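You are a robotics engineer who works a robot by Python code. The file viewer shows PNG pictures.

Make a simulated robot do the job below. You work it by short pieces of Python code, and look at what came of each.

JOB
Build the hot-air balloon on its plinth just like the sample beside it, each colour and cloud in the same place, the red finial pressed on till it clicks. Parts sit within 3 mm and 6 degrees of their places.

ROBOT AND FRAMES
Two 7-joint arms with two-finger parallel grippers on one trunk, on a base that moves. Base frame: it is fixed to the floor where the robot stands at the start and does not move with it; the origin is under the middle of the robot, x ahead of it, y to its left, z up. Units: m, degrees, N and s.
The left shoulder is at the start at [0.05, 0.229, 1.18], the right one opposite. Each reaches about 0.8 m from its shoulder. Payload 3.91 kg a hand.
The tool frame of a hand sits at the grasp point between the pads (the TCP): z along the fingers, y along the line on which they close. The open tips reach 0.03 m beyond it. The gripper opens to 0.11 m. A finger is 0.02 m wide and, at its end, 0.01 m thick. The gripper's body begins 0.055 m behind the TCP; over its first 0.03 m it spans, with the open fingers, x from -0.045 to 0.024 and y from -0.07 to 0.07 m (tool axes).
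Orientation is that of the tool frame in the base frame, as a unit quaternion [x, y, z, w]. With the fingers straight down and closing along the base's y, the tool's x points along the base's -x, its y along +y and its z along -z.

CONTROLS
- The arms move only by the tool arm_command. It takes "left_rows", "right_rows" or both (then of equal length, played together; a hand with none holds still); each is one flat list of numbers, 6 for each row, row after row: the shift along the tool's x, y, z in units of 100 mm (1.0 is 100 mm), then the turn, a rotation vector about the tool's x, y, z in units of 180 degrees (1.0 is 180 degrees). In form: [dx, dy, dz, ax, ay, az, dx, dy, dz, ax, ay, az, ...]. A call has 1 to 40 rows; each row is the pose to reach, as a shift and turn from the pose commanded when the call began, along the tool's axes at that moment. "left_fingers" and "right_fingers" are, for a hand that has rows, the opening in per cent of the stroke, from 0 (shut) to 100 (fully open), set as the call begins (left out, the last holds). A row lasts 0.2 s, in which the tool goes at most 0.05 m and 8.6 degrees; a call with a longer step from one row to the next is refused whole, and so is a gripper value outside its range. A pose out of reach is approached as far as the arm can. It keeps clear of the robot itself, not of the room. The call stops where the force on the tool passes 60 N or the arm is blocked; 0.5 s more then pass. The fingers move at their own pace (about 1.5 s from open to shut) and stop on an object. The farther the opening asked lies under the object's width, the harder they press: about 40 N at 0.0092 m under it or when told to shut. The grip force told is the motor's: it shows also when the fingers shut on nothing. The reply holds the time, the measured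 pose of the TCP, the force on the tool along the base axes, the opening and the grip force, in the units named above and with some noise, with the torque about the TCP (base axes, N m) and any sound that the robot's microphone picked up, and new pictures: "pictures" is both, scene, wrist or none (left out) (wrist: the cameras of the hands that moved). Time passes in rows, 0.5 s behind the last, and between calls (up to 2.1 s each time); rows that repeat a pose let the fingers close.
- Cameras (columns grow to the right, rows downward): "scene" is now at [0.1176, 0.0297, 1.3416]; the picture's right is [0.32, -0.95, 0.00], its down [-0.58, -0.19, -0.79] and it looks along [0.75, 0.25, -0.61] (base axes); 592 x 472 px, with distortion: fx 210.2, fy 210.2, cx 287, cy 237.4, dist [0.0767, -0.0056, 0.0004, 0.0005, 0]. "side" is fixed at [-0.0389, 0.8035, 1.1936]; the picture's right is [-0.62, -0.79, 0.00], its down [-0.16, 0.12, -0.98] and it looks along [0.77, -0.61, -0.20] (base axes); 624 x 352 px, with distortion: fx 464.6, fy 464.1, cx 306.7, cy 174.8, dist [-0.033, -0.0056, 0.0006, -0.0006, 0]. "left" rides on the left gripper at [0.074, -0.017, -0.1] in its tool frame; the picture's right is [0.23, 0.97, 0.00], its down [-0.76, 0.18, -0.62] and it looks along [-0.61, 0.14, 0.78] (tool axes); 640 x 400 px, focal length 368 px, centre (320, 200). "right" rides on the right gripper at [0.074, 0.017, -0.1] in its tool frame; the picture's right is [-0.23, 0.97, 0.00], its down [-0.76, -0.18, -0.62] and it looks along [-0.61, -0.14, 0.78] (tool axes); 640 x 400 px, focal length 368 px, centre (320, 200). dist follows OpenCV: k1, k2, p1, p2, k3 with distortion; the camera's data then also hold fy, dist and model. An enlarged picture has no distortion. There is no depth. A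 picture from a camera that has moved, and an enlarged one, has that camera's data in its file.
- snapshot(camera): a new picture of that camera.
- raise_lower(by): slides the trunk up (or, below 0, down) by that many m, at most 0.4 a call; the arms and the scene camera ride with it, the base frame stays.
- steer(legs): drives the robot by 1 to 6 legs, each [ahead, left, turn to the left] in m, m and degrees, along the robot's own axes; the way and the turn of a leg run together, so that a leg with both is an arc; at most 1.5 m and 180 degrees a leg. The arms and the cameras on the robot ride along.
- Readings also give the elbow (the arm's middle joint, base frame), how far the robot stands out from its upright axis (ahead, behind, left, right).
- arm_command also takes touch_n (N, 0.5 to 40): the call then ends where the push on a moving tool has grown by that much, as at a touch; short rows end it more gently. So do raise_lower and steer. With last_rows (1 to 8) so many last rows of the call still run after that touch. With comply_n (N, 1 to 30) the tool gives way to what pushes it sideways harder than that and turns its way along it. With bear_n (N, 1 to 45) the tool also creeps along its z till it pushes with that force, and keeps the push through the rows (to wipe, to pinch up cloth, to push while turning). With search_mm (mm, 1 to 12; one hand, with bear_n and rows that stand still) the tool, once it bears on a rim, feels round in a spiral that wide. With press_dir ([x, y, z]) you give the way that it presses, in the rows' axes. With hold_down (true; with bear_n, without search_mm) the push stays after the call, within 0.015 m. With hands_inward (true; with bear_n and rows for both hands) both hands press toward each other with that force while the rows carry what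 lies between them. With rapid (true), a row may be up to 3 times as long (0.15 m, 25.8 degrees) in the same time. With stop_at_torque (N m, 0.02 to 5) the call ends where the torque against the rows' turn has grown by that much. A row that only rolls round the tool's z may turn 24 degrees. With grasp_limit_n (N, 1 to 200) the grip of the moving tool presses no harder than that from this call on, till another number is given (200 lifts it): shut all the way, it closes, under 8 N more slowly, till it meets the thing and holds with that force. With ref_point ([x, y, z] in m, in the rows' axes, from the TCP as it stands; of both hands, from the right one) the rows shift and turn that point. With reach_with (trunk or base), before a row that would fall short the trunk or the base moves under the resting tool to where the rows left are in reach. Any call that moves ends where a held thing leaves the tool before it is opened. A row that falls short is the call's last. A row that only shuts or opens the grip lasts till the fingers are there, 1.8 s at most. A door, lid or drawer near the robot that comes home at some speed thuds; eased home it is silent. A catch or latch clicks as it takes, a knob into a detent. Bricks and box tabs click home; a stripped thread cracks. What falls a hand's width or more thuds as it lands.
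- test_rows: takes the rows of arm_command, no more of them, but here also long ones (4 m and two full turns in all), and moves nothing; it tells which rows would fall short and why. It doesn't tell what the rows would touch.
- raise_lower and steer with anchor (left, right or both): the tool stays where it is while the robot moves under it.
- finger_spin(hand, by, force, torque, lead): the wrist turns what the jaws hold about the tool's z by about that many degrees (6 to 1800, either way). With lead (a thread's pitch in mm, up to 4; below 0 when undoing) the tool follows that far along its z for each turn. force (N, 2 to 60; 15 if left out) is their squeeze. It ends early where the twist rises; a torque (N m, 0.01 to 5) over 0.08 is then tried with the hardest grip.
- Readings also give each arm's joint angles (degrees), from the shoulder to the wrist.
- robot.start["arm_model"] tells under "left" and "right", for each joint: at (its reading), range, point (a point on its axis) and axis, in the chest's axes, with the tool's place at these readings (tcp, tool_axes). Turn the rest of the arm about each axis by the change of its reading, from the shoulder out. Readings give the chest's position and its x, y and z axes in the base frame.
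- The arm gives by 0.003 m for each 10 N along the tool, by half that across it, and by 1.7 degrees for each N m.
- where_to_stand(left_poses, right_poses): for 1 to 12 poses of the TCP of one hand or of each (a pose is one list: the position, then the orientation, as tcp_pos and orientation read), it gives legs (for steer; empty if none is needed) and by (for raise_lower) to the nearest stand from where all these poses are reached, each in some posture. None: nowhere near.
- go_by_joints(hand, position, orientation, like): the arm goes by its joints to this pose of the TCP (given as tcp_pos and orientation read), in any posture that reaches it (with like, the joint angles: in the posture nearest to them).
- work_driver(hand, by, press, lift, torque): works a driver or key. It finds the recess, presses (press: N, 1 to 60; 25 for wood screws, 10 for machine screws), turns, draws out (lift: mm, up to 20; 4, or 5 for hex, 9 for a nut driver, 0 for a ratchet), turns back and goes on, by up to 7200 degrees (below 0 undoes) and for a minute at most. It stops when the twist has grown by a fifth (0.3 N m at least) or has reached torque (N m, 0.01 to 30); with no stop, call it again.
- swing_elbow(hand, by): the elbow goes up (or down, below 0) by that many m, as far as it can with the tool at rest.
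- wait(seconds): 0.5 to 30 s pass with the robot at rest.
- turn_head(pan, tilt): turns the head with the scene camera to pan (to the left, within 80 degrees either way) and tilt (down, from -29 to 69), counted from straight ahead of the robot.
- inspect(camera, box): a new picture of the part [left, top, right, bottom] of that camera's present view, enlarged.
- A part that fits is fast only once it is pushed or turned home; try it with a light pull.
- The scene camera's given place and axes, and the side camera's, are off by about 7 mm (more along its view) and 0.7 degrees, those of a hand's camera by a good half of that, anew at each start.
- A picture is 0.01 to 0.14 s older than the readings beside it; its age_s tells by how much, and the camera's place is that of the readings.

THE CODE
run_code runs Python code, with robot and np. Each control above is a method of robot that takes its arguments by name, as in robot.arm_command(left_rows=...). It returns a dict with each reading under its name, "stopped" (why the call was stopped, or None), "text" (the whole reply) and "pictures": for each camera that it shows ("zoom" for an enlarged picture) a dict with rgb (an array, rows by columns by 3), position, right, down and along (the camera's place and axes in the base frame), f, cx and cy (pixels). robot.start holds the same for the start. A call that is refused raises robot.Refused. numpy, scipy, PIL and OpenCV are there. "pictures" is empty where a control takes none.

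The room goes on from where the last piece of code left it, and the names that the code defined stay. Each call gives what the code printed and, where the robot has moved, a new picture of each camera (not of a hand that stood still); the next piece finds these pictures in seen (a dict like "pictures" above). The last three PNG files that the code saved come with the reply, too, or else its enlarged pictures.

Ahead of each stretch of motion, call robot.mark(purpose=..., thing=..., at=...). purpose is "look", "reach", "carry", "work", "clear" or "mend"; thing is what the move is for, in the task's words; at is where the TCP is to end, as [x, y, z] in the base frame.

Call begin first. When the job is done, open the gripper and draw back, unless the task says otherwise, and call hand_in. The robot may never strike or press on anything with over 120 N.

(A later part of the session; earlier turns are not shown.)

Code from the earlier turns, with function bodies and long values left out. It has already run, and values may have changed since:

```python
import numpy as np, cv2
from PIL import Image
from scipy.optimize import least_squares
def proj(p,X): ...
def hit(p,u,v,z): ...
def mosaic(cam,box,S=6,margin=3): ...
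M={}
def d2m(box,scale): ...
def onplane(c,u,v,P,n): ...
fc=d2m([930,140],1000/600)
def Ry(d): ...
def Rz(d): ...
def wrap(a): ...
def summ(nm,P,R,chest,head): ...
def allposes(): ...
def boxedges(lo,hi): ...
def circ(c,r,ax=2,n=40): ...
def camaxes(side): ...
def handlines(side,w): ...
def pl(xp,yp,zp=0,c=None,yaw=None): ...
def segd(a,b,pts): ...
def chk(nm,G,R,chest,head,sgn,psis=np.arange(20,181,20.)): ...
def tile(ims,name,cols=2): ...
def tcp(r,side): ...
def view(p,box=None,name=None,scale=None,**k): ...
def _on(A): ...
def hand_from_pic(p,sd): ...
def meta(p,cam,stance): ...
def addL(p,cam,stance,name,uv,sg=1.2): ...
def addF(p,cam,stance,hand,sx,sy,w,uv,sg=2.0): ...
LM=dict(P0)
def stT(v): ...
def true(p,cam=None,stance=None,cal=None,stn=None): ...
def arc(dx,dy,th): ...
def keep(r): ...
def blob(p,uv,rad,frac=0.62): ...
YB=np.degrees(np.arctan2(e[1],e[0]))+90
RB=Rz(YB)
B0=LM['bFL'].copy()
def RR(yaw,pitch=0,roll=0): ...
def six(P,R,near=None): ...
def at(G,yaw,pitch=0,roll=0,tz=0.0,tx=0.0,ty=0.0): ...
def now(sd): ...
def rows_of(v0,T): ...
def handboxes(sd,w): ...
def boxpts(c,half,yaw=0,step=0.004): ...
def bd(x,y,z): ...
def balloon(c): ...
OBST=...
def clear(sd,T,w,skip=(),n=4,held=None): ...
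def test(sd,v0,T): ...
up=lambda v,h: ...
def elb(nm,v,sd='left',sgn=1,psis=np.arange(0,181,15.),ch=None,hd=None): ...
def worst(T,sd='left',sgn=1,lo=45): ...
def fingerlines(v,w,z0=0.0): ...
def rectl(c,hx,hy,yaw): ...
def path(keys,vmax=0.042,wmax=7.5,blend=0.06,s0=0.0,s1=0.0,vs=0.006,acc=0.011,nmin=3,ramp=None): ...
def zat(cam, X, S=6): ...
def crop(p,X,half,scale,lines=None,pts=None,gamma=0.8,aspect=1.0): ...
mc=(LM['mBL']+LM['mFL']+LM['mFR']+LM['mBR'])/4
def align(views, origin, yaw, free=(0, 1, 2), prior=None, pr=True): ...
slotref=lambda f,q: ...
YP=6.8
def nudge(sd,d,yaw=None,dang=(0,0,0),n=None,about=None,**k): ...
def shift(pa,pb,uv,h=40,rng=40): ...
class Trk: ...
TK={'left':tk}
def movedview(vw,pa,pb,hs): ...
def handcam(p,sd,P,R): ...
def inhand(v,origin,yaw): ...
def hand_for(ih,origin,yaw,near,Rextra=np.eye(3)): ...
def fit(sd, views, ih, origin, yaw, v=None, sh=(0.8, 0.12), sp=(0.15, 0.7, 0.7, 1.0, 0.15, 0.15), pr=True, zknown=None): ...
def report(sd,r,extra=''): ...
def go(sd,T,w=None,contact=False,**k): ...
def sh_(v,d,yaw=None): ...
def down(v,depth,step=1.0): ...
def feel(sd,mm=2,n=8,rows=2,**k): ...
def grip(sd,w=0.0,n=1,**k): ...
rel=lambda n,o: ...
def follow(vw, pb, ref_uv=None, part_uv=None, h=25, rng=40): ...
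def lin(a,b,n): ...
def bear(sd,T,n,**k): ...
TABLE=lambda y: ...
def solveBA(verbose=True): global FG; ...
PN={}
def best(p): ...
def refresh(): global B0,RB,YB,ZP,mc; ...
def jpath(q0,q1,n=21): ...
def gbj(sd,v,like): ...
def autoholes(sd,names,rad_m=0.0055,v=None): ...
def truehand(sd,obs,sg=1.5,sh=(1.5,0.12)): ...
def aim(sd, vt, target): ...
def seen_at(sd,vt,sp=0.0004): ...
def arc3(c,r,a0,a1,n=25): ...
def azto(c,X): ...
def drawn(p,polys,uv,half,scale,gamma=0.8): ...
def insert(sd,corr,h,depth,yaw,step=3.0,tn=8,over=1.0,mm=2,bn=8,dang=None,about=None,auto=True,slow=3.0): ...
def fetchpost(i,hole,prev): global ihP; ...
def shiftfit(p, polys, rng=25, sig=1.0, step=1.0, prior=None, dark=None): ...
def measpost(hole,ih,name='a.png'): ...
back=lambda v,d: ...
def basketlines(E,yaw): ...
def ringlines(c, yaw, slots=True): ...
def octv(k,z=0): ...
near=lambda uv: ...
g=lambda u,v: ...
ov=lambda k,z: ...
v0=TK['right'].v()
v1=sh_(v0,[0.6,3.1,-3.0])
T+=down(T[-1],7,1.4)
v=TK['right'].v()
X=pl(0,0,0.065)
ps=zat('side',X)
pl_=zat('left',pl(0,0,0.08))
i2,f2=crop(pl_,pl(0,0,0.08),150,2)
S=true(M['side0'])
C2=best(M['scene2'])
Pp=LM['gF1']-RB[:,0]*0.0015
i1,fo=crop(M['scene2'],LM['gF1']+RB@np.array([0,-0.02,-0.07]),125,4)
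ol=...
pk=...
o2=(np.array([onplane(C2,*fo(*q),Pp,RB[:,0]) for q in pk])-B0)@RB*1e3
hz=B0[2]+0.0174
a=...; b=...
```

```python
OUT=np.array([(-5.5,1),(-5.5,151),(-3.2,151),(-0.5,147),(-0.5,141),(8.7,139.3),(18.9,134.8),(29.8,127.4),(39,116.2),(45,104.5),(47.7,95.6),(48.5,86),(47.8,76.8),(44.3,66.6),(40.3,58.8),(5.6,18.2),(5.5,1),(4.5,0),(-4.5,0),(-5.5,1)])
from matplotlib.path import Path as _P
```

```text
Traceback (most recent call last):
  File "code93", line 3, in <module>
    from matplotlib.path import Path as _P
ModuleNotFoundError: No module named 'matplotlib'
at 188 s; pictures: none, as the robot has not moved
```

```python
_g=np.array([(u,z) for u in np.arange(-5.5,50,4.) for z in np.arange(0,152,4.) if cv2.pointPolygonTest(OUT.astype(np.float32),(float(u),float(z)),False)>=0])
_e=np.vstack([np.linspace(OUT[i],OUT[i+1],max(2,int(np.linalg.norm(OUT[i+1]-OUT[i])/3))) for i in range(len(OUT)-1)])
PP=np.vstack([np.c_[_g[:,0],0*_g[:,0],_g[:,1]]]+[np.c_[_e[:,0],0*_e[:,0]+s_,_e[:,1]] for s_ in (-1.5,1.5)])*1e-3
def stock(n):
    i=int(n[2])-1; x=((LM[n]-B0)@RB)[0]*1e3; x0=315. if n[1]=='F' else 395.
    return bd(x0-0.3,-40-105*i,3.0),Rz(YB-90)@Ry(2.0)
GT=np.array([0.028,0,0.125])
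def grasp_of(n):
    o,Rp=stock(n); return np.r_[o+Rp@GT,YB+90,2.0,0]
for n in ['gF1','gF2','gF3','gF4','gB1','gB2','gB3','gB4']:
    o,Rp=stock(n); OBST[n]=PP@Rp.T+o; OBST['h'+n]=boxpts(o+[0,0,0.006],[0.012,0.017,0.009],YB)
OBST['ringP']=np.vstack([boxpts(pl(0,0,0.079),[0.0265,0.011,0.011],YP+45*k) for k in range(4)])
G=grasp_of('gB1'); print(G,(stock('gB1')[0]-G[:3])@RR(*G[3:]))
v0=TK['right'].v(); k1=back(v0,0.06); k2=up(G,0.085)+[-0.12,0.04,0,0,8,0]
T=path([v0,k1,k2,up(G,0.08),G],blend=[0.025,0.06,0.025],s0=0.006,s1=0.012,vs=0.006)
print(len(T),clear('right',T[:6],0.066,n=3),clear('right',T[5:],0.03,n=3),clear('right',T[5:],0.014,n=3))
```

```text
[ 0.9333  0.1772  0.9513 95.2539  2.      0.    ] [-0.028 -0.     0.125]
19 ['ringP-tip 6', 'postP1-tip 16', 'postP3-tip 18'] ['gB1-tip 13', 'gF1-tip 27', 'gB2-rail 54'] ['gB1-tip 5', 'gF1-tip 25', 'gB2-rail 54']
at 188 s; pictures: none, as the robot has not moved
```

```python
v0=TK['right'].v(); r=go('right',path([v0,back(v0,0.055)],s0=0.006))
v0=TK['right'].v(); T=path([v0,k2,up(G,0.08),G],blend=[0.06,0.025],s1=0.012,vs=0.006); cl=clear('right',T,0.014,n=3); print(len(T),cl,clear('right',T[:4],0.066,n=2))
robot.mark(purpose='reach',thing='red panel',at=[float(x) for x in G[:3]])
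r=go('right',T,w=0.014)
def panellines(o,Rp,sides=(-1.5,1.5)): return [np.c_[OUT[:,0],0*OUT[:,0]+s_,OUT[:,1]]*1e-3@Rp.T+o for s_ in sides]
v=TK['right'].v(); m=mosaic('right',[270,10,380,260],S=5); m['stance']=2; c=handcam(m,'right',v[:3],RR(*v[3:])); o,Rp=stock('gB1')
view(m,name='a.png',scale=0.8,lines=[proj(c,l) for l in panellines(o,Rp)+[rectl(o+[0,0,0.0144],0.012,0.017,YB)]],gamma=0.8,grid=100)
X=pl(0,0,0.09); ps=zat('side',X); pl_=zat('left',X); L=ringlines(pl(0,0,0.090),YP)
tile([crop(ps,X,110,2.5,L)[0],crop(pl_,X,137.5,2,L)[0]],'b.png')
```

```text
t 189.7 stop None | cmd [ 0.6015  0.3371  0.979  96.8052 42.0211  0.0059] res [ 0.4 -1.  -0.1] [ 0.22 -0.13  0.15] | F [0.0, 0.2, 0.8] M [0.0, -0.01, 0.03] w 0.0663 0.0 | q [ 37  49 -57 122  52 -55   7] el [ 0.664 -0.086  1.093] cz 1.263
17 ['gB1-tip 5', 'mast-tip 25', 'gF1-tip 25'] ['ringP-tip 33', 'mast-tip 38']
t 193.3 stop None | cmd [ 0.9333  0.1772  0.9513 95.2521  2.0021  0.0067] res [ 0.6  0.3 -0.6] [ 0.1   0.19 -0.08] | F [0.2, 1.1, 0.9] M [0.0, -0.04, 0.0] w 0.0144 0.0 | q [ 62  45 -60  53  71 -85 -50] el [ 0.714 -0.026  1.166] cz 1.2635
at 193 s; pictures: scene, right, side, a.png, b.png
```

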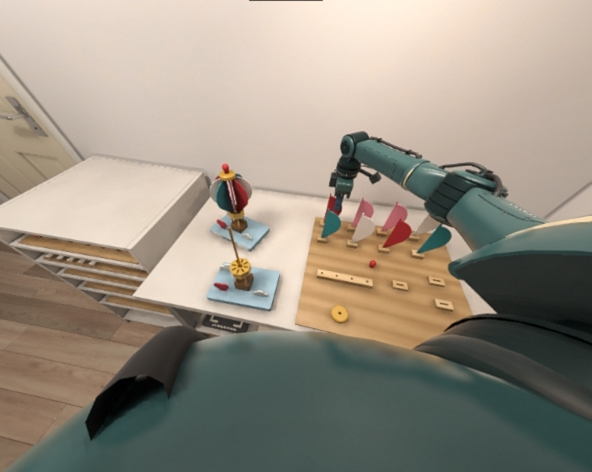

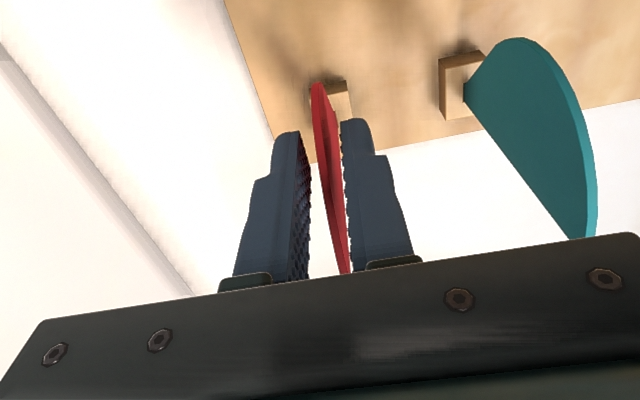

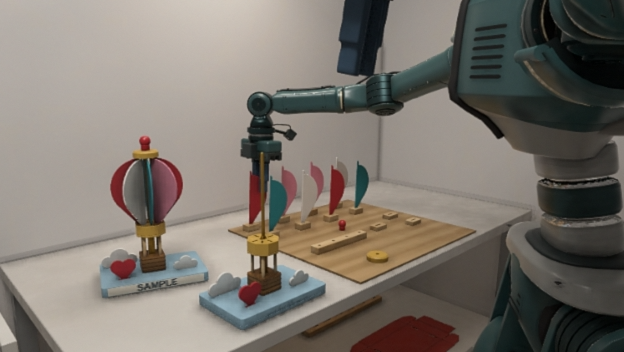

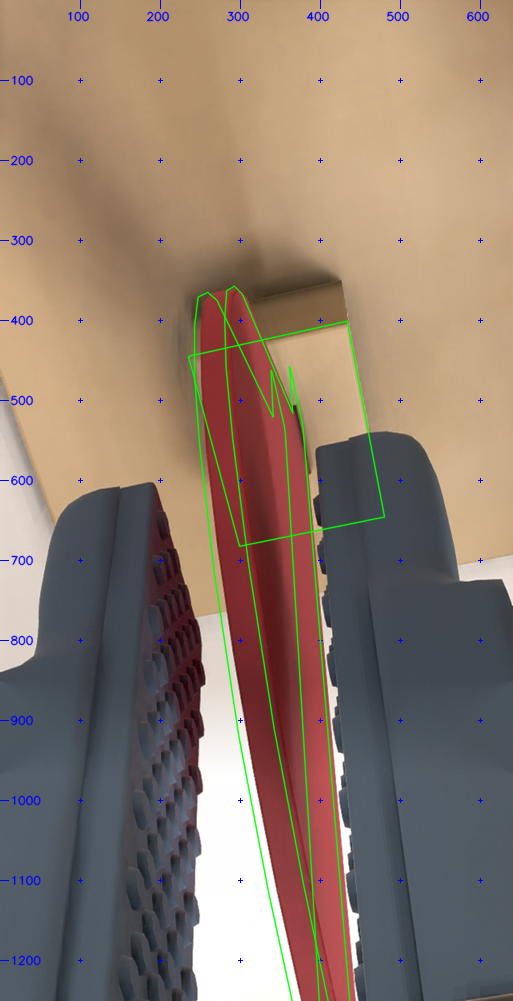

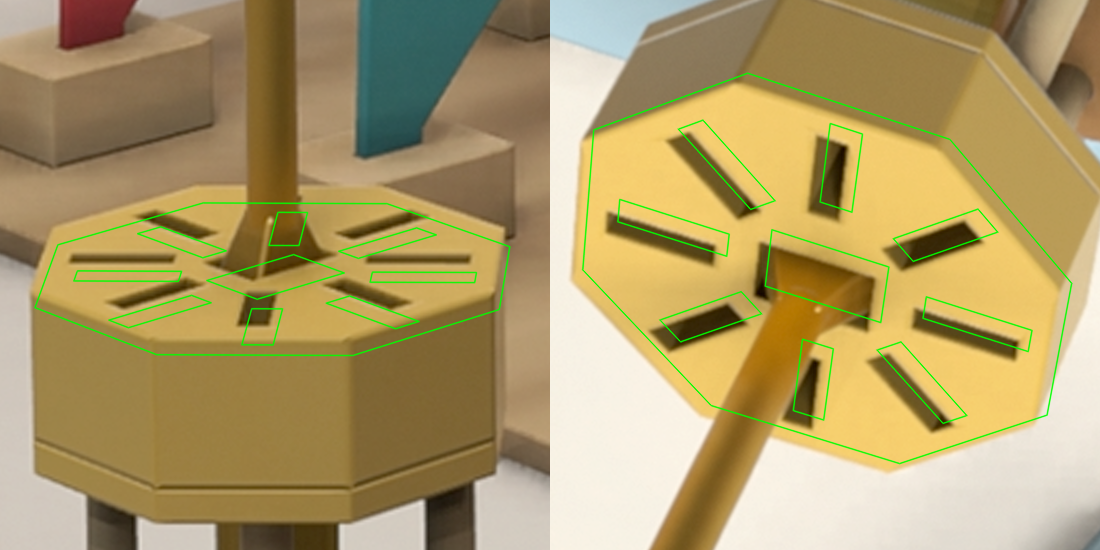

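```python
pc=zat('scene',X)
def fitring(pics,c0,yaw0,rng=10,skip={}):
    obs=[]
    for p,c in pics:
        L=ringlines(c0,yaw0); d0,_=shiftfit(p,[proj(c,l) for l in L[2:]],rng,0.8,dark=[proj(c,l[:4].mean(0))[0] for l in L[2:]])
        for k,l in enumerate(L[2:]):
            if k in skip.get(p['cam'],()): continue
            u=proj(c,l[:4].mean(0))[0]; dk,q=shiftfit(p,[proj(c,l)],2,0.8,0.5,prior=d0,dark=[u]); obs.append((c,k,u+dk,p['cam']))
    cams=sorted({o[3] for o in obs})
    def res(x):
        r=[]
        for c,k,uv,cam in obs: i=cams.index(cam); r+=list((proj(c,c0+x[:3]*1e-3+Rz(yaw0+x[3]+45*k)@np.array([0.017,0,0]))[0]+x[4+2*i:6+2*i]-uv)/0.4)
        return np.r_[r,x[4:]/1.5]
    so=least_squares(res,np.zeros(4+2*len(cams)),loss='soft_l1'); print('ring',so.x.round(2),cams,'rms %.2f'%np.sqrt(np.mean(so.fun**2)))
    return c0+so.x[:3]*1e-3,yaw0+so.x[3]
LP=[k for k in PN if k[0]=='left' and k[1]==2][0]; print(LP[2],pl_['position'])
RC,RYW=fitring([(ps,true(ps)),(pl_,true(pl_)),(pc,true(pc))],pl(0,0,0.0918),YP,skip={'side':(7,),'left':(0,),'scene':(1,)})
print(RC,RYW,(RC-mc)@Rz(YP)*1e3)
L=ringlines(RC,RYW); tile([crop(ps,X,100,2,L)[0],crop(pl_,X,125,1.6,L)[0],crop(pc,X,80,2.5,L)[0]],'a.png',cols=3)
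```

```text
(np.float64(0.20500000000000002), np.float64(0.4336000000000001), np.float64(1.3152)) [0.205  0.4336 1.3152]
ring [ 0.6  -0.35  0.12  0.18 -1.73 -1.02 -2.24 -0.03 -1.83 -0.07] ['left', 'scene', 'side'] rms 0.42
[0.5966 0.3887 0.9316] 6.982935579353885 [ 0.5528 -0.4213 91.9239]
at 193 s; pictures: a.png
```

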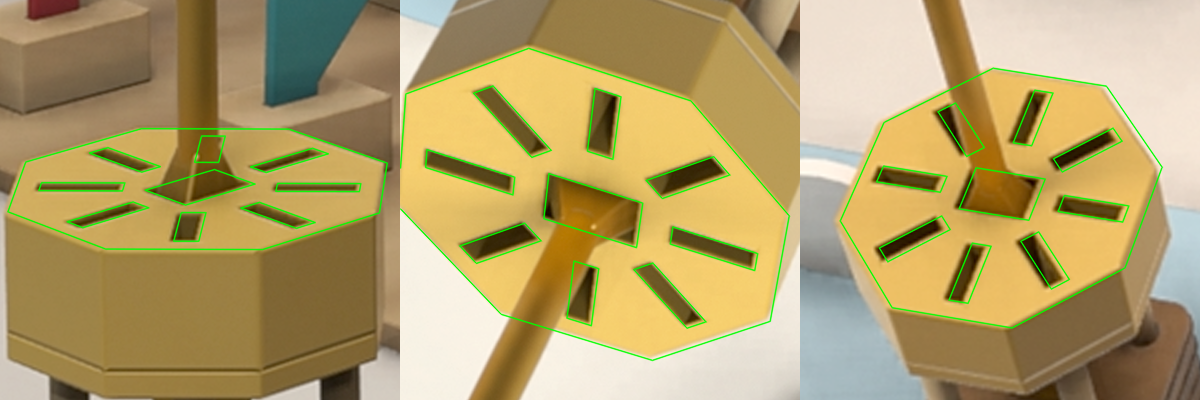

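```python
from scipy.spatial import cKDTree
def heldclear(T,ih,pts,skip=(),n=3):
    out={}
    for k,X in OBST.items():
        if k in skip: continue
        tr=cKDTree(X); out[k]=min(tr.query((ih[0]+pts@ih[1].T)@RR(*v[3:]).T+v[:3])[0].min() for v in T)
    return ['%s %.0f'%(k,d*1e3) for k,d in sorted(out.items(),key=lambda kv:kv[1])[:n]]
def dense(v0,T,n=3):
    K=np.vstack([v0,T]); return np.array([K[i]+(K[i+1]-K[i])*t for i in range(len(T)) for t in np.arange(1,n+1)/n])
def centre_on(n,name='b.png'):
    v=TK['right'].v(); R=RR(*v[3:]); o,Rp=stock(n); p=zat('right',o+Rp@np.array([0.046,0,0.095]),4); c=handcam(p,'right',v[:3],R)
    Ls=[proj(c,l[8:16]) for l in panellines(o,Rp)]; dp,q=shiftfit(p,Ls,25,0.8)
    X=o+Rp@np.array([0.0485,0,0.086]); u=proj(c,X)[0]; J=np.c_[proj(c,X+R[:,1]*1e-3)[0]-u,proj(c,X+R[:,0]*1e-3)[0]-u]; e=np.linalg.solve(J,dp)
    print('panel off: across %.2f, along %.2f mm, q %.2f'%(e[0],e[1],q)); view(p,name=name,scale=0.8,lines=[l+dp for l in Ls],grid=0,gamma=0.8)
    return ((X-v[:3])@R)[1]*1e3+e[0],e[1]
def closeon(n,ey):
    v=TK['right'].v(); v1=v.copy(); v1[:3]+=RR(*v[3:])[:,1]*ey*0.8e-3
    r=go('right',[v1,v1,v1] if abs(ey)>0.5 else [v],w=0.0,grasp_limit_n=40); assert 0.001<r['right_grip_width']<0.004; OBST.pop(n,None); return r
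ey,ex=centre_on('gB1'); assert abs(ey)<2; r=closeon('gB1',ey)
ihG=(np.array([-0.028,0,0.125]),RR(180).T)
def slotc(k): return RC+Rz(RYW+45*k)@np.array([0.017,0,0])
def polar(a,r_,z,yaw): return np.array([RC[0]+r_*np.cos(np.radians(a)),RC[1]+r_*np.sin(np.radians(a)),z,yaw,0,0])
def hover(k,yaw,h=0.003): return hand_for(ihG,slotc(k)+[0,0,h],RYW+45*k,yaw)
H_=hover(2,277); v0=TK['right'].v()
T=path([v0,up(v0,0.185),polar(10,0.13,1.13,185),polar(55,0.095,1.09,235),polar(97,0.072,1.075,277),up(H_,0.008),H_],blend=[0.05,0.08,0.04,0.018,0.006],s0=0.017,s1=0.008,vs=0.006)
D=dense(v0,T); print(len(T),heldclear(D[15:],ihG,PP,skip=['ringP']),clear('right',D[::2],0.003,n=3)); print(test('right',v0,T))
```

```text
panel off: across 0.40, along -1.12 mm, q 1.10
t 193.9 stop None | cmd [ 0.9333  0.1772  0.9513 95.2521  2.0021  0.0067]  | F [0.3, 0.0, -0.3] M [-0.01, 0.03, -0.04] w 0.0022 40.1 | q [ 63  45 -60  53  71 -85 -50] el [ 0.709 -0.028  1.167] cz 1.2635
37 ['mast 8', 'postP0 26', 'postP2 27'] ['mast-tip 32', 'gF1-rail 40', 'gB2-rail 55']
every row is in reach
at 194 s; pictures: scene, right, side, b.png
```

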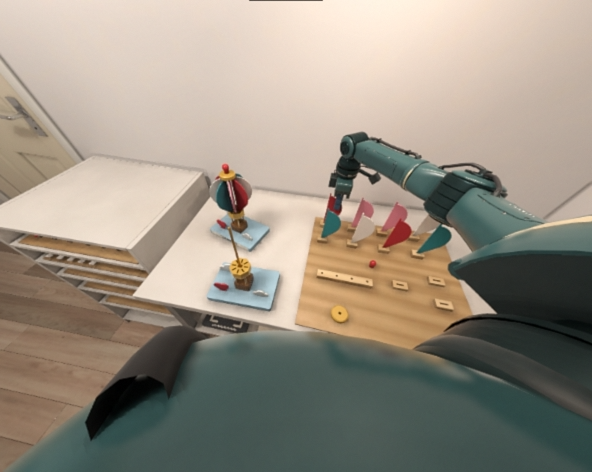

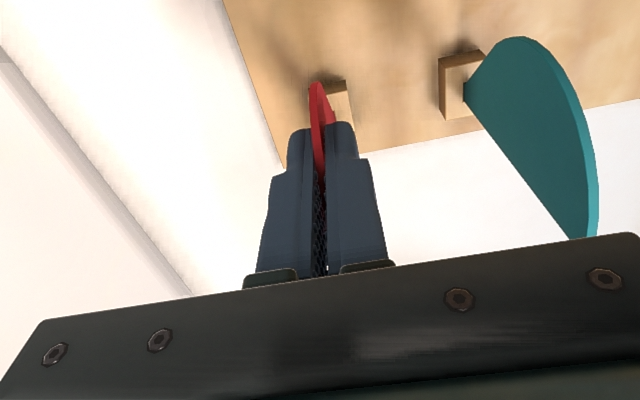

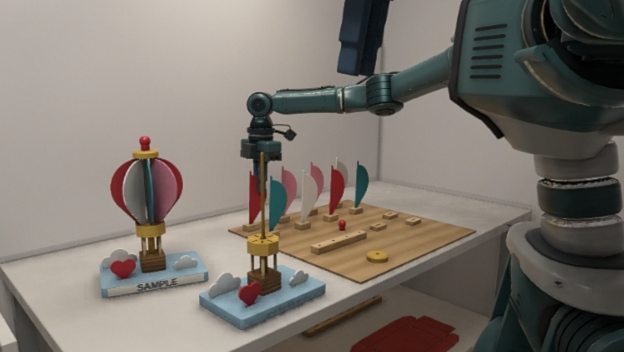

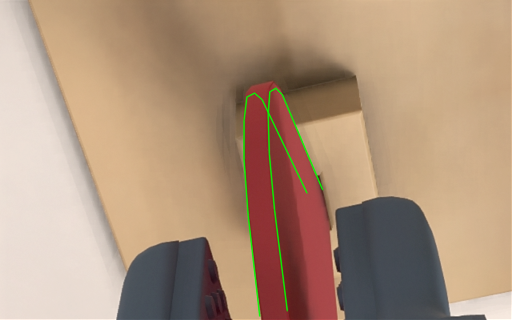

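```python
robot.mark(purpose='carry',thing='red panel',at=[float(x) for x in up(H_,-0.021)[:3]])
r=go('right',T)
def heldpose(ih,v=None):
    v=TK['right'].v() if v is None else v; R=RR(*v[3:]); return v[:3]+R@ih[0],R@ih[1]
def shots(k,ih,cams=('side','left','scene','right'),name='a.png',lines=True):
    X=slotc(k)+[0,0,0.008]; v=TK['right'].v(); o,Rp=heldpose(ih); ims=[]; P_={}
    for cam in cams:
        p=zat(cam,X); c=handcam(p,'right',v[:3],RR(*v[3:])) if cam=='right' else true(p); P_[cam]=p
        ppm=p['f']/((X-c['position'])@c['along'])*1e-3; half=int(24*ppm); u=proj(c,X)[0]; box=[int(u[0]-half),int(u[1]-half),int(u[0]+half),int(u[1]+half)]; scl=560/(2*half)
        L=[proj(c,l[[14,15,16,17,18,19,1]]) for l in panellines(o,Rp)]+[proj(c,ringlines(RC,RYW)[2+k])] if lines else None
        ims.append(view(p,box,scale=scl,lines=L,gamma=0.8,grid=0)); P_[cam+'f']=d2m(box,scl)
    tile(ims,name); return P_
P_=shots(2,ihG,lines=False)
```

```text
t 201.7 stop None | cmd [  0.5912   0.4334   1.0596 276.9754  -0.0029  -0.0031] res [ 0.1  0.1 -0.1] [ 0.13  0.14 -0.31] | F [0.3, 0.1, -0.5] M [0.0, -0.02, 0.01] w 0.002 39.9 | q [  80   14  -80   84   80  -97 -166] el [0.676 0.146 1.215] cz 1.2646
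at 202 s; pictures: scene, right, side, a.png
```

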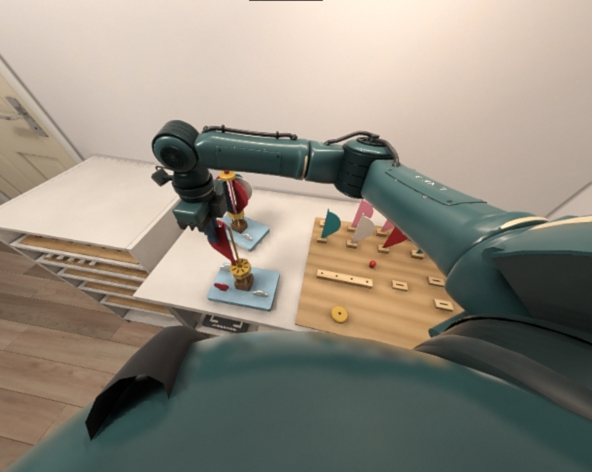

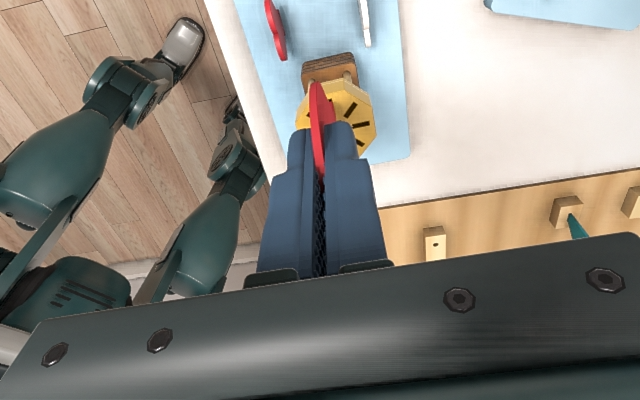

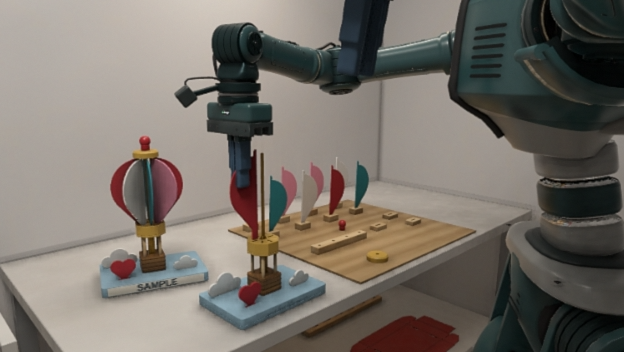

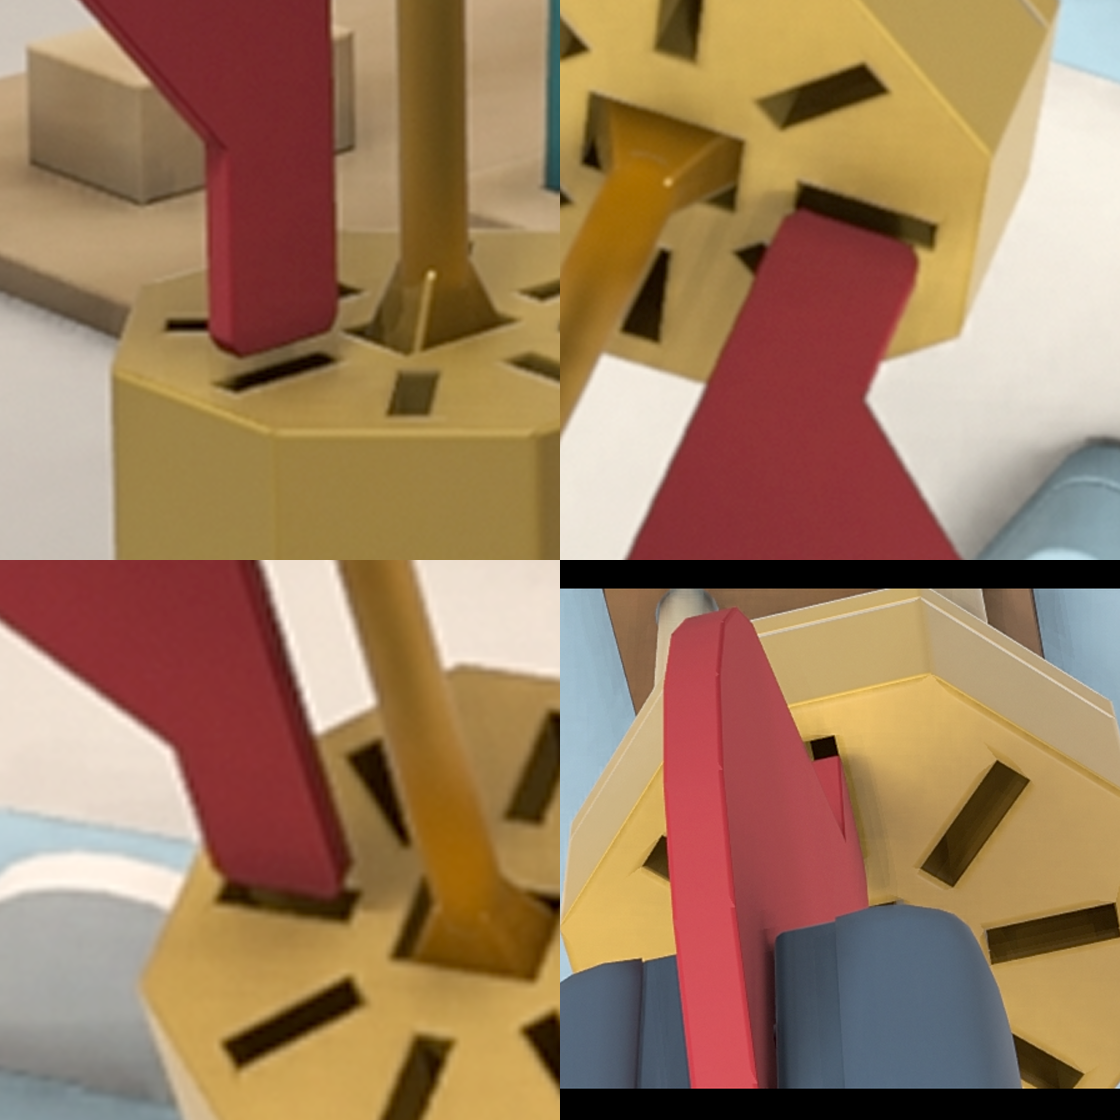

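```python
import inspect as _i
print(TK['right'].v() if 'right' in TK else TK)
```

```text
[  0.5912   0.4334   1.0596 276.9754  -0.0029  -0.0031]
at 202 s; pictures: none, as the robot has not moved
```

```python
print(OUT); print(ihG)
P2=shots(2,ihG,lines=True,name='b.png'); P_=shots(2,ihG,lines=False,name='a.png')
```

```text
[[ -5.5   1. ]
 [ -5.5 151. ]
 [ -3.2 151. ]
 [ -0.5 147. ]
 [ -0.5 141. ]
 [  8.7 139.3]
 [ 18.9 134.8]
 [ 29.8 127.4]
 [ 39.  116.2]
 [ 45.  104.5]
 [ 47.7  95.6]
 [ 48.5  86. ]
 [ 47.8  76.8]
 [ 44.3  66.6]
 [ 40.3  58.8]
 [  5.6  18.2]
 [  5.5   1. ]
 [  4.5   0. ]
 [ -4.5   0. ]
 [ -5.5   1. ]]
(array([-0.028,  0.   ,  0.125]), array([[ 1., -0.,  0.],
       [-0., -1.,  0.],
       [ 0.,  0., -1.]]))
at 202 s; pictures: b.png, a.png
```

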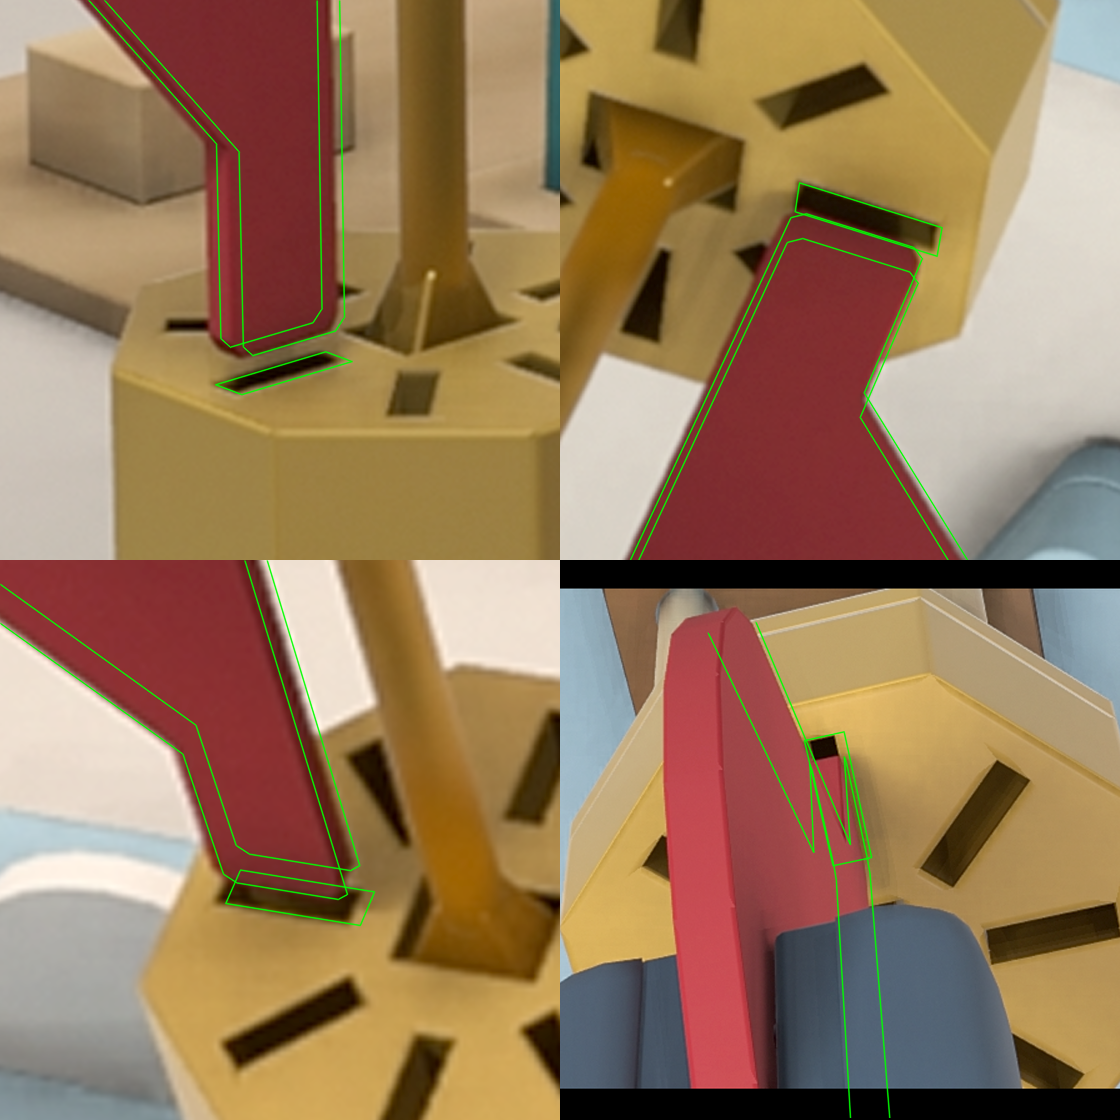

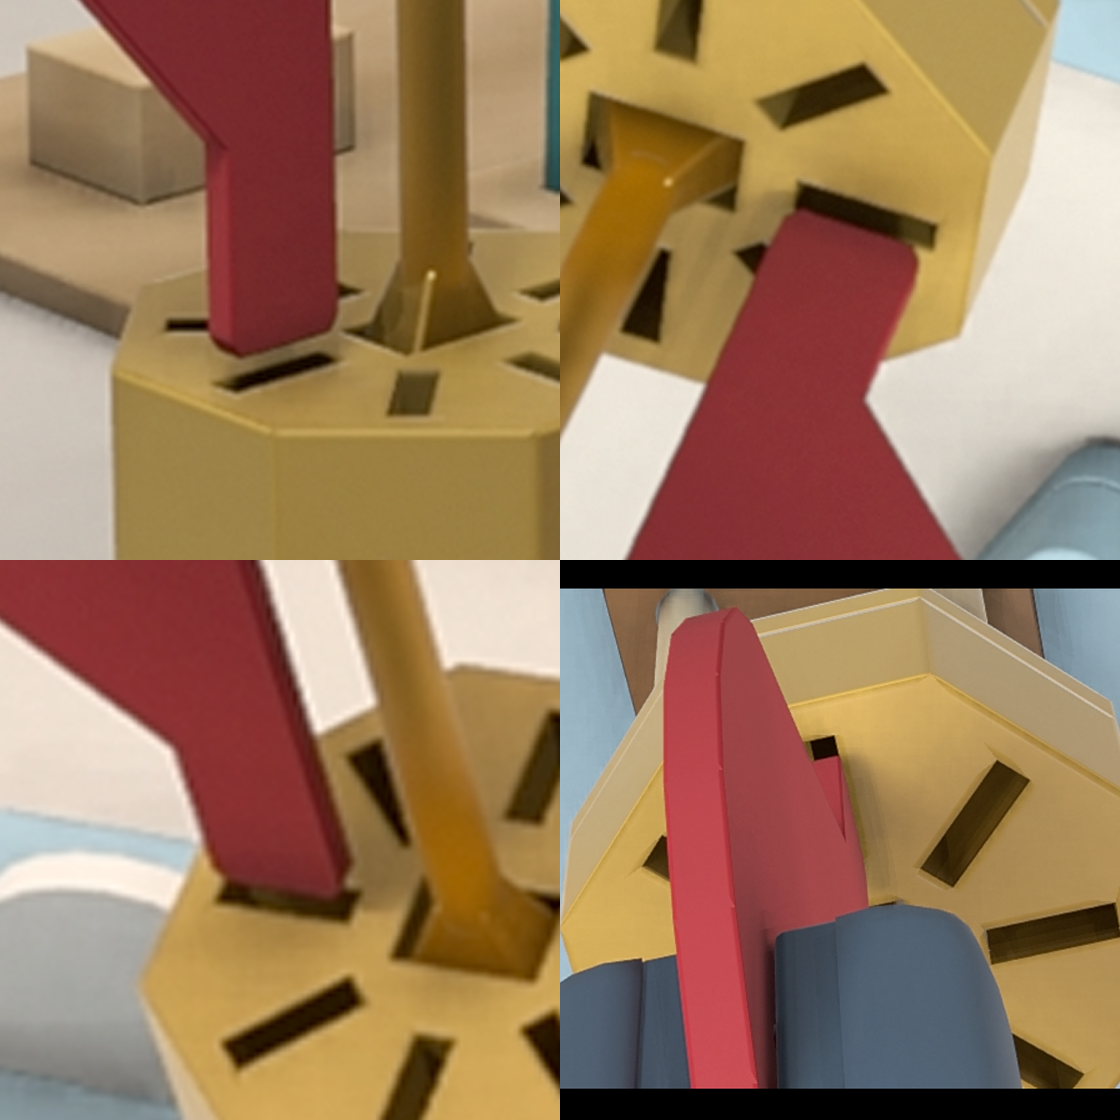

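```python
def V(P_,cam,ref,part,sg):
    o={'side':(0,0),'left':(560,0),'scene':(0,560),'right':(560,560)}[cam]; f=P_[cam+'f']
    g=lambda L:[(X,np.array(f(np.array(uv,float)-o)).ravel()) for X,uv in L]
    return (P_[cam],g(ref),g(part),sg)
print({c:P_[c]['rgb'].shape for c in ('side','left','scene','right')})
```

```text
{'side': (350, 624, 3), 'left': (400, 640, 3), 'scene': (476, 592, 3), 'right': (400, 640, 3)}
at 202 s; pictures: none, as the robot has not moved
```

```python
def V(P_,cam,ref,part,sg):
    o=np.array({'side':(0,0),'left':(560,0),'scene':(0,560),'right':(560,560)}[cam]); f=P_[cam+'f']
    g=lambda L:[(X,np.array(f(*(np.array(uv,float)-o)))) for X,uv in L]
    return (P_[cam],g(ref),g(part),sg)
vs=[V(P_,'side',[((6,-1.75,0),(213,384)),((6,1.75,0),(232,393)),((-6,1.75,0),(342,361)),((-6,-1.75,0),(322,353))],[((5.5,-1.5,1),(210,338)),((-5.5,1.5,1),(337,322)),((4.5,1.5,0),(241,357)),((-4.5,1.5,0),(325,336)),((5.6,1.5,18.2),(227,147))],1.0),
 V(P_,'left',[((-6,-1.75,0),(797,181)),((6,-1.75,0),(938,224)),((6,1.75,0),(933,250))],[((-4.5,1.5,0),(805,208)),((4.5,1.5,0),(910,244)),((5.6,1.5,18.2),(866,400))],1.0),
 V(P_,'scene',[((6,1.75,0),(214,901)),((-6,1.75,0),(349,921)),((-6,-1.75,0),(361,893))],[((4.5,1.5,0),(228,883)),((-4.5,1.5,0),(334,897))],1.0),
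 V(P_,'right',[((6,-1.75,0),(836,735))],[((5.5,-1.5,1),(839,756))],1.0)]
for n_ in [vs,vs[:3],[vs[0],vs[1],vs[3]]]:
    d,ih2,vt=fit('right',n_,ihG,slotc(2),RYW+90,sp=(0.5,0.3,0.7,0.5,1.0,0.5))
```

```text
offset [ 0.26 -0.48  3.12  0.79  0.03 -0.16] +- [0.12 0.13 0.17 0.45 0.5  0.48] | rms 2.25 max 12.1 hand [ 0.76  0.21  0.02  0.01  0.01 -0.01] part [ 0.12  0.32  0.08  0.78  0.04 -0.15]
offset [ 0.1  -0.79  2.96  0.74  0.08 -0.39] +- [0.16 0.26 0.21 0.45 0.5  0.49] | rms 2.34 max 12.2 hand [ 0.66  0.14 -0.03  0.    0.01 -0.01] part [ 0.02 -0.09 -0.03  0.73  0.08 -0.37]
offset [ 0.34 -0.46  3.22  0.75 -0.04 -0.22] +- [0.13 0.14 0.17 0.45 0.5  0.48] | rms 2.47 max 12.2 hand [ 0.74  0.25  0.08  0.01  0.01 -0.01] part [ 0.15  0.34  0.12  0.74 -0.02 -0.2 ]
at 202 s; pictures: none, as the robot has not moved
```

```python
for i,v_ in enumerate(vs):
    print(v_[0]['cam'], v_[0]['f']); d,ih2,vt=fit('right',[v_],ihG,slotc(2),RYW+90,sp=(0.5,0.3,0.7,0.5,1.0,0.5))
```

```text
side 2762.5
offset [ 0.42 -0.11  2.93  0.21 -0.72 -0.19] +- [0.58 0.7  0.35 0.49 0.68 0.5 ] | rms 0.58 max 1.4 hand [ 0.04  0.26 -0.04  0.02  0.01 -0.01] part [ 0.1  -0.01 -0.03  0.2  -0.7  -0.17]
left 2204.2
offset [ 0.32 -0.42  3.98  0.57  0.68 -0.27] +- [0.22 0.69 0.68 0.48 0.6  0.5 ] | rms 3.34 max 13.2 hand [ 0.32  0.27  0.54 -0.01  0.01 -0.01] part [ 0.09 -0.05  0.42  0.56  0.68 -0.25]
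scene 1279.9
offset [-0.36 -0.12  2.92 -0.    0.03  0.03] +- [0.48 0.58 0.85 0.51 1.   0.51] | rms 0.25 max 0.6 hand [ 0.09 -0.24 -0.06 -0.01 -0.    0.  ] part [-0.1  -0.01 -0.05 -0.    0.02  0.03]
right 2204.2
offset [ 0.27 -0.4   2.93 -0.04 -0.    0.09] +- [0.43 0.16 0.95 0.51 1.   0.51] | rms 0.36 max 1.1 hand [ 0.6   0.19 -0.09  0.01 -0.03  0.01] part [ 0.13  0.34  0.01 -0.02  0.01  0.09]
at 202 s; pictures: none, as the robot has not moved
```

```python
vs[1]=V(P_,'left',[((-6,1.75,0),(797,181)),((6,1.75,0),(938,224)),((6,-1.75,0),(933,250))],[((-4.5,1.5,0),(805,208)),((4.5,1.5,0),(910,244)),((5.6,1.5,18.2),(866,400))],1.0)
for n_ in [vs[1:2],vs[:3],[vs[0],vs[1],vs[3]],vs]:
    d,ih2,vt=fit('right',n_,ihG,slotc(2),RYW+90,sp=(0.5,0.3,0.7,0.5,1.0,0.5))
```

```text
offset [ 0.2   0.05  3.34  0.58  0.69 -0.27] +- [0.22 0.69 0.69 0.48 0.6  0.5 ] | rms 0.72 max 2.4 hand [-0.04  0.14  0.18 -0.01  0.03 -0.01] part [ 0.06  0.    0.14  0.55  0.68 -0.25]
offset [ 0.11 -0.41  2.79  0.64  0.1  -0.36] +- [0.16 0.26 0.21 0.45 0.5  0.49] | rms 0.71 max 2.6 hand [ 0.35  0.11 -0.13  0.    0.02 -0.02] part [ 0.03 -0.05 -0.1   0.62  0.1  -0.34]
offset [ 0.22 -0.34  2.87  0.61  0.02 -0.28] +- [0.13 0.14 0.17 0.45 0.5  0.48] | rms 0.75 max 2.5 hand [ 0.68  0.17 -0.13  0.01  0.   -0.02] part [ 0.11  0.39 -0.01  0.6   0.02 -0.26]
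offset [ 0.16 -0.37  2.8   0.63  0.07 -0.22] +- [0.12 0.13 0.17 0.45 0.5  0.48] | rms 0.71 max 2.6 hand [ 0.69  0.14 -0.17  0.    0.   -0.01] part [ 0.08  0.37 -0.04  0.63  0.07 -0.2 ]
at 202 s; pictures: none, as the robot has not moved
```

```python
r=insert('right',[0.15,0.35],2.8,18,RYW+90,tn=6,over=1.0,auto=False)
P_=shots(2,ihG,lines=False,name='a.png')
```

```text
t 203.4 stop stopped in row 6 (right hand): the force on the tool changed by as much as was asked; the commanded pose now lies on the row's line, as far along as the tool got | cmd [  0.5908   0.4335   1.0573 276.9797  -0.0051  -0.0013] res [-0.2 -1.3 -0.4] [ 0.09 -0.06  0.18] | F [-0.1, 0.8, 1.0] M [-0.02, -0.01, 0.0] w 0.002 39.8 | q [  80   14  -80   84   80  -97 -167] el [0.679 0.148 1.213] cz 1.2645
  >> ["stopped in row 6 (right hand): the force on the tool changed by as much as was asked; the commanded pose now lies on the row's line, as far along as the tool got"]
went down 2.3 of 20.8
at 203 s; pictures: scene, side, a.png
```

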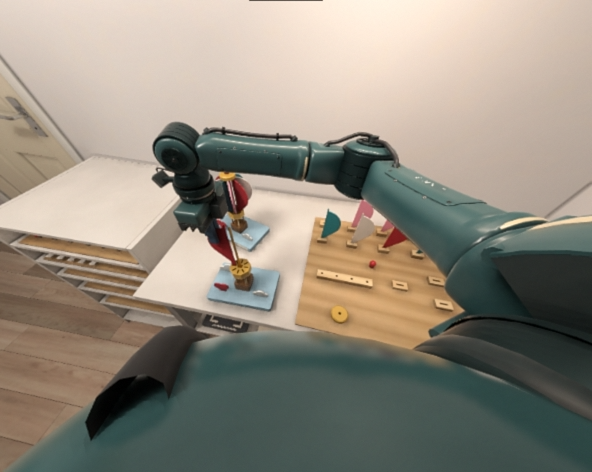

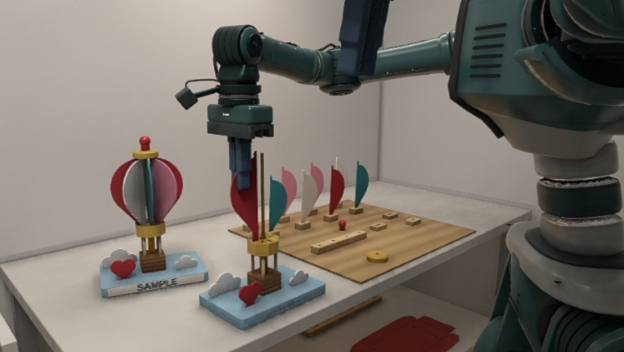

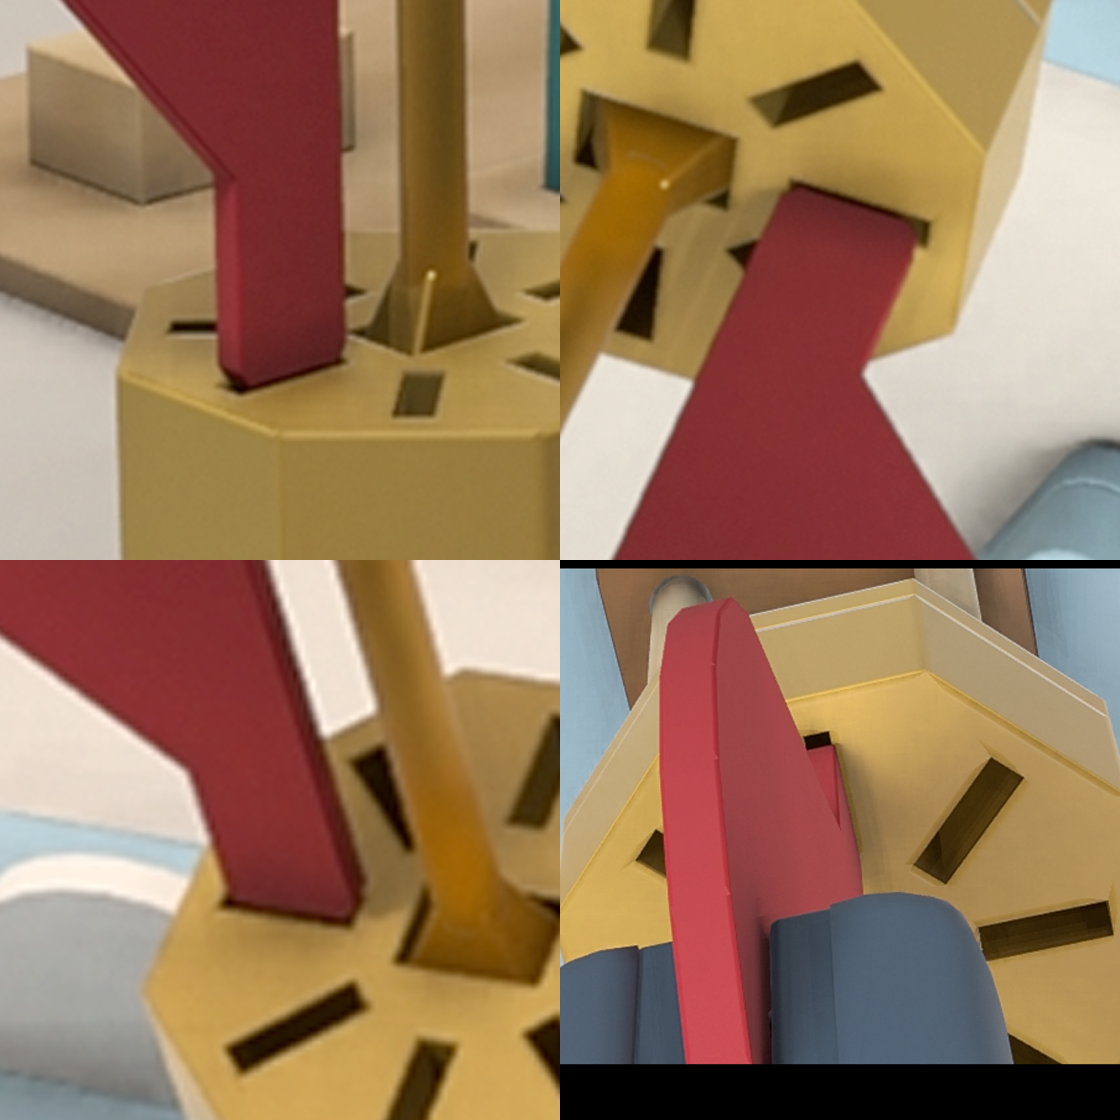

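```python
vs=[V(P_,'side',[((6,-1.75,0),(217,384)),((6,1.75,0),(238,393))],[((5.5,-1.5,1),(219,369)),((-5.5,1.5,1),(345,353)),((4.5,1.5,0),(248,387)),((5.6,1.5,18.2),(237,178))],1.0),
 V(P_,'left',[((-6,1.75,0),(791,179)),((6,1.75,0),(931,221)),((6,-1.75,0),(927,248))],[((-4.5,1.5,0),(799,187)),((4.5,1.5,0),(905,220)),((5.6,1.5,18.2),(863,376))],1.0),
 V(P_,'scene',[((6,1.75,0),(220,907)),((-6,1.75,0),(354,926))],[((4.5,1.5,0),(240,905)),((-4.5,1.5,0),(346,919))],1.0),
 V(P_,'right',[((6,-1.75,0),(830,731))],[((5.5,-1.5,1),(835,744))],1.0)]
d,ih2,vt=fit('right',vs,ihG,slotc(2),RYW+90,sp=(0.5,0.3,0.7,0.5,1.0,0.5),zknown=0)
p=P_['right']; f=P_['rightf']; a=f(220,150); b=f(330,260); view(p,[int(a[0]),int(a[1]),int(b[0]),int(b[1])],'b.png',scale=10,grid=0)
print(RR(*TK['right'].v()[3:]).round(2))
```

```text
offset [-0.36 -0.55  0.01  0.59  0.3  -0.13] +- [0.11 0.12 0.05 0.45 0.51 0.48] | rms 0.73 max 2.8 hand [ 1.13 -0.33 -0.39 -0.02 -0.02 -0.  ] part [ 0.    0.24 -0.33  0.61  0.28 -0.12]
[[-0.12  0.99 -0.  ]
 [ 0.99  0.12  0.  ]
 [ 0.   -0.   -1.  ]]
at 203 s; pictures: b.png
```

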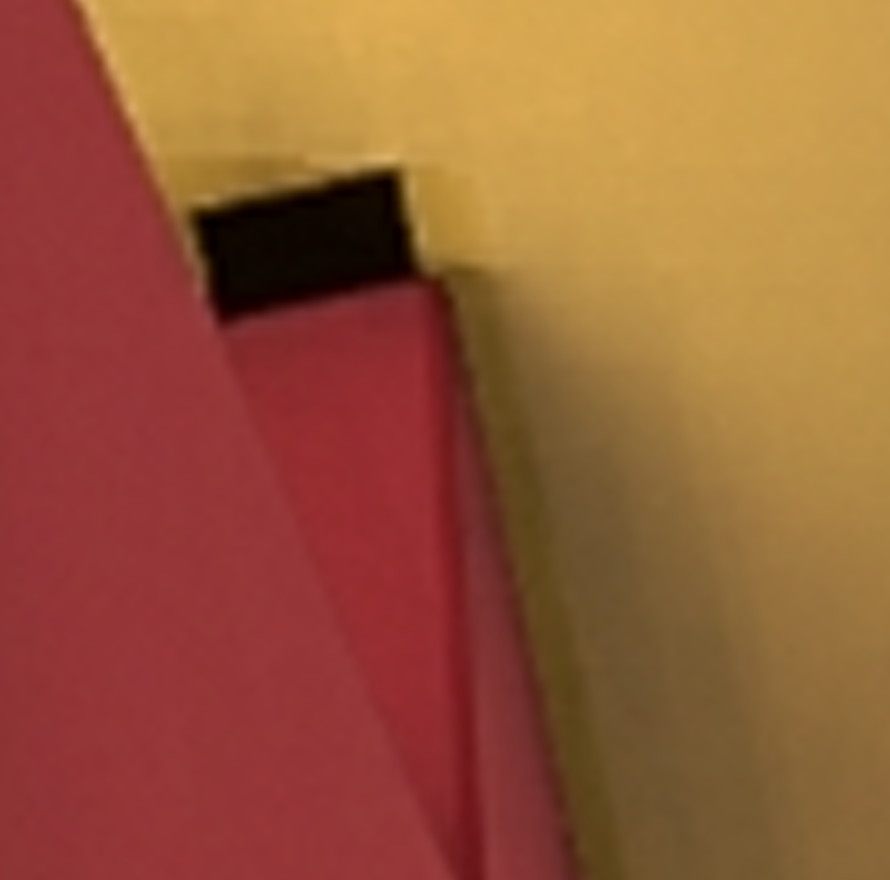

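```python
v0=TK['right'].v(); r=go('right',lin(v0,sh_(v0,[0.3,0.65,0.2],RYW+90),2),contact=True)
P_=shots(2,ihG,lines=False,name='a.png')
p=P_['right']; f=P_['rightf']; a=f(220,150); b=f(330,260); _=view(p,[int(a[0]),int(a[1]),int(b[0]),int(b[1])],'b.png',scale=10,grid=0)
```

```text
t 203.9 stop None | cmd [  0.5901   0.4337   1.0574 276.9832  -0.0069   0.0002] res [ 0.5 -1.4 -0.4] [ 0.08 -0.06  0.17] | F [-0.3, 0.4, 0.5] M [-0.04, -0.04, -0.03] w 0.002 40.3 | q [  80   14  -80   84   80  -97 -167] el [0.679 0.148 1.213] cz 1.2645
at 204 s; pictures: scene, side, a.png, b.png
```

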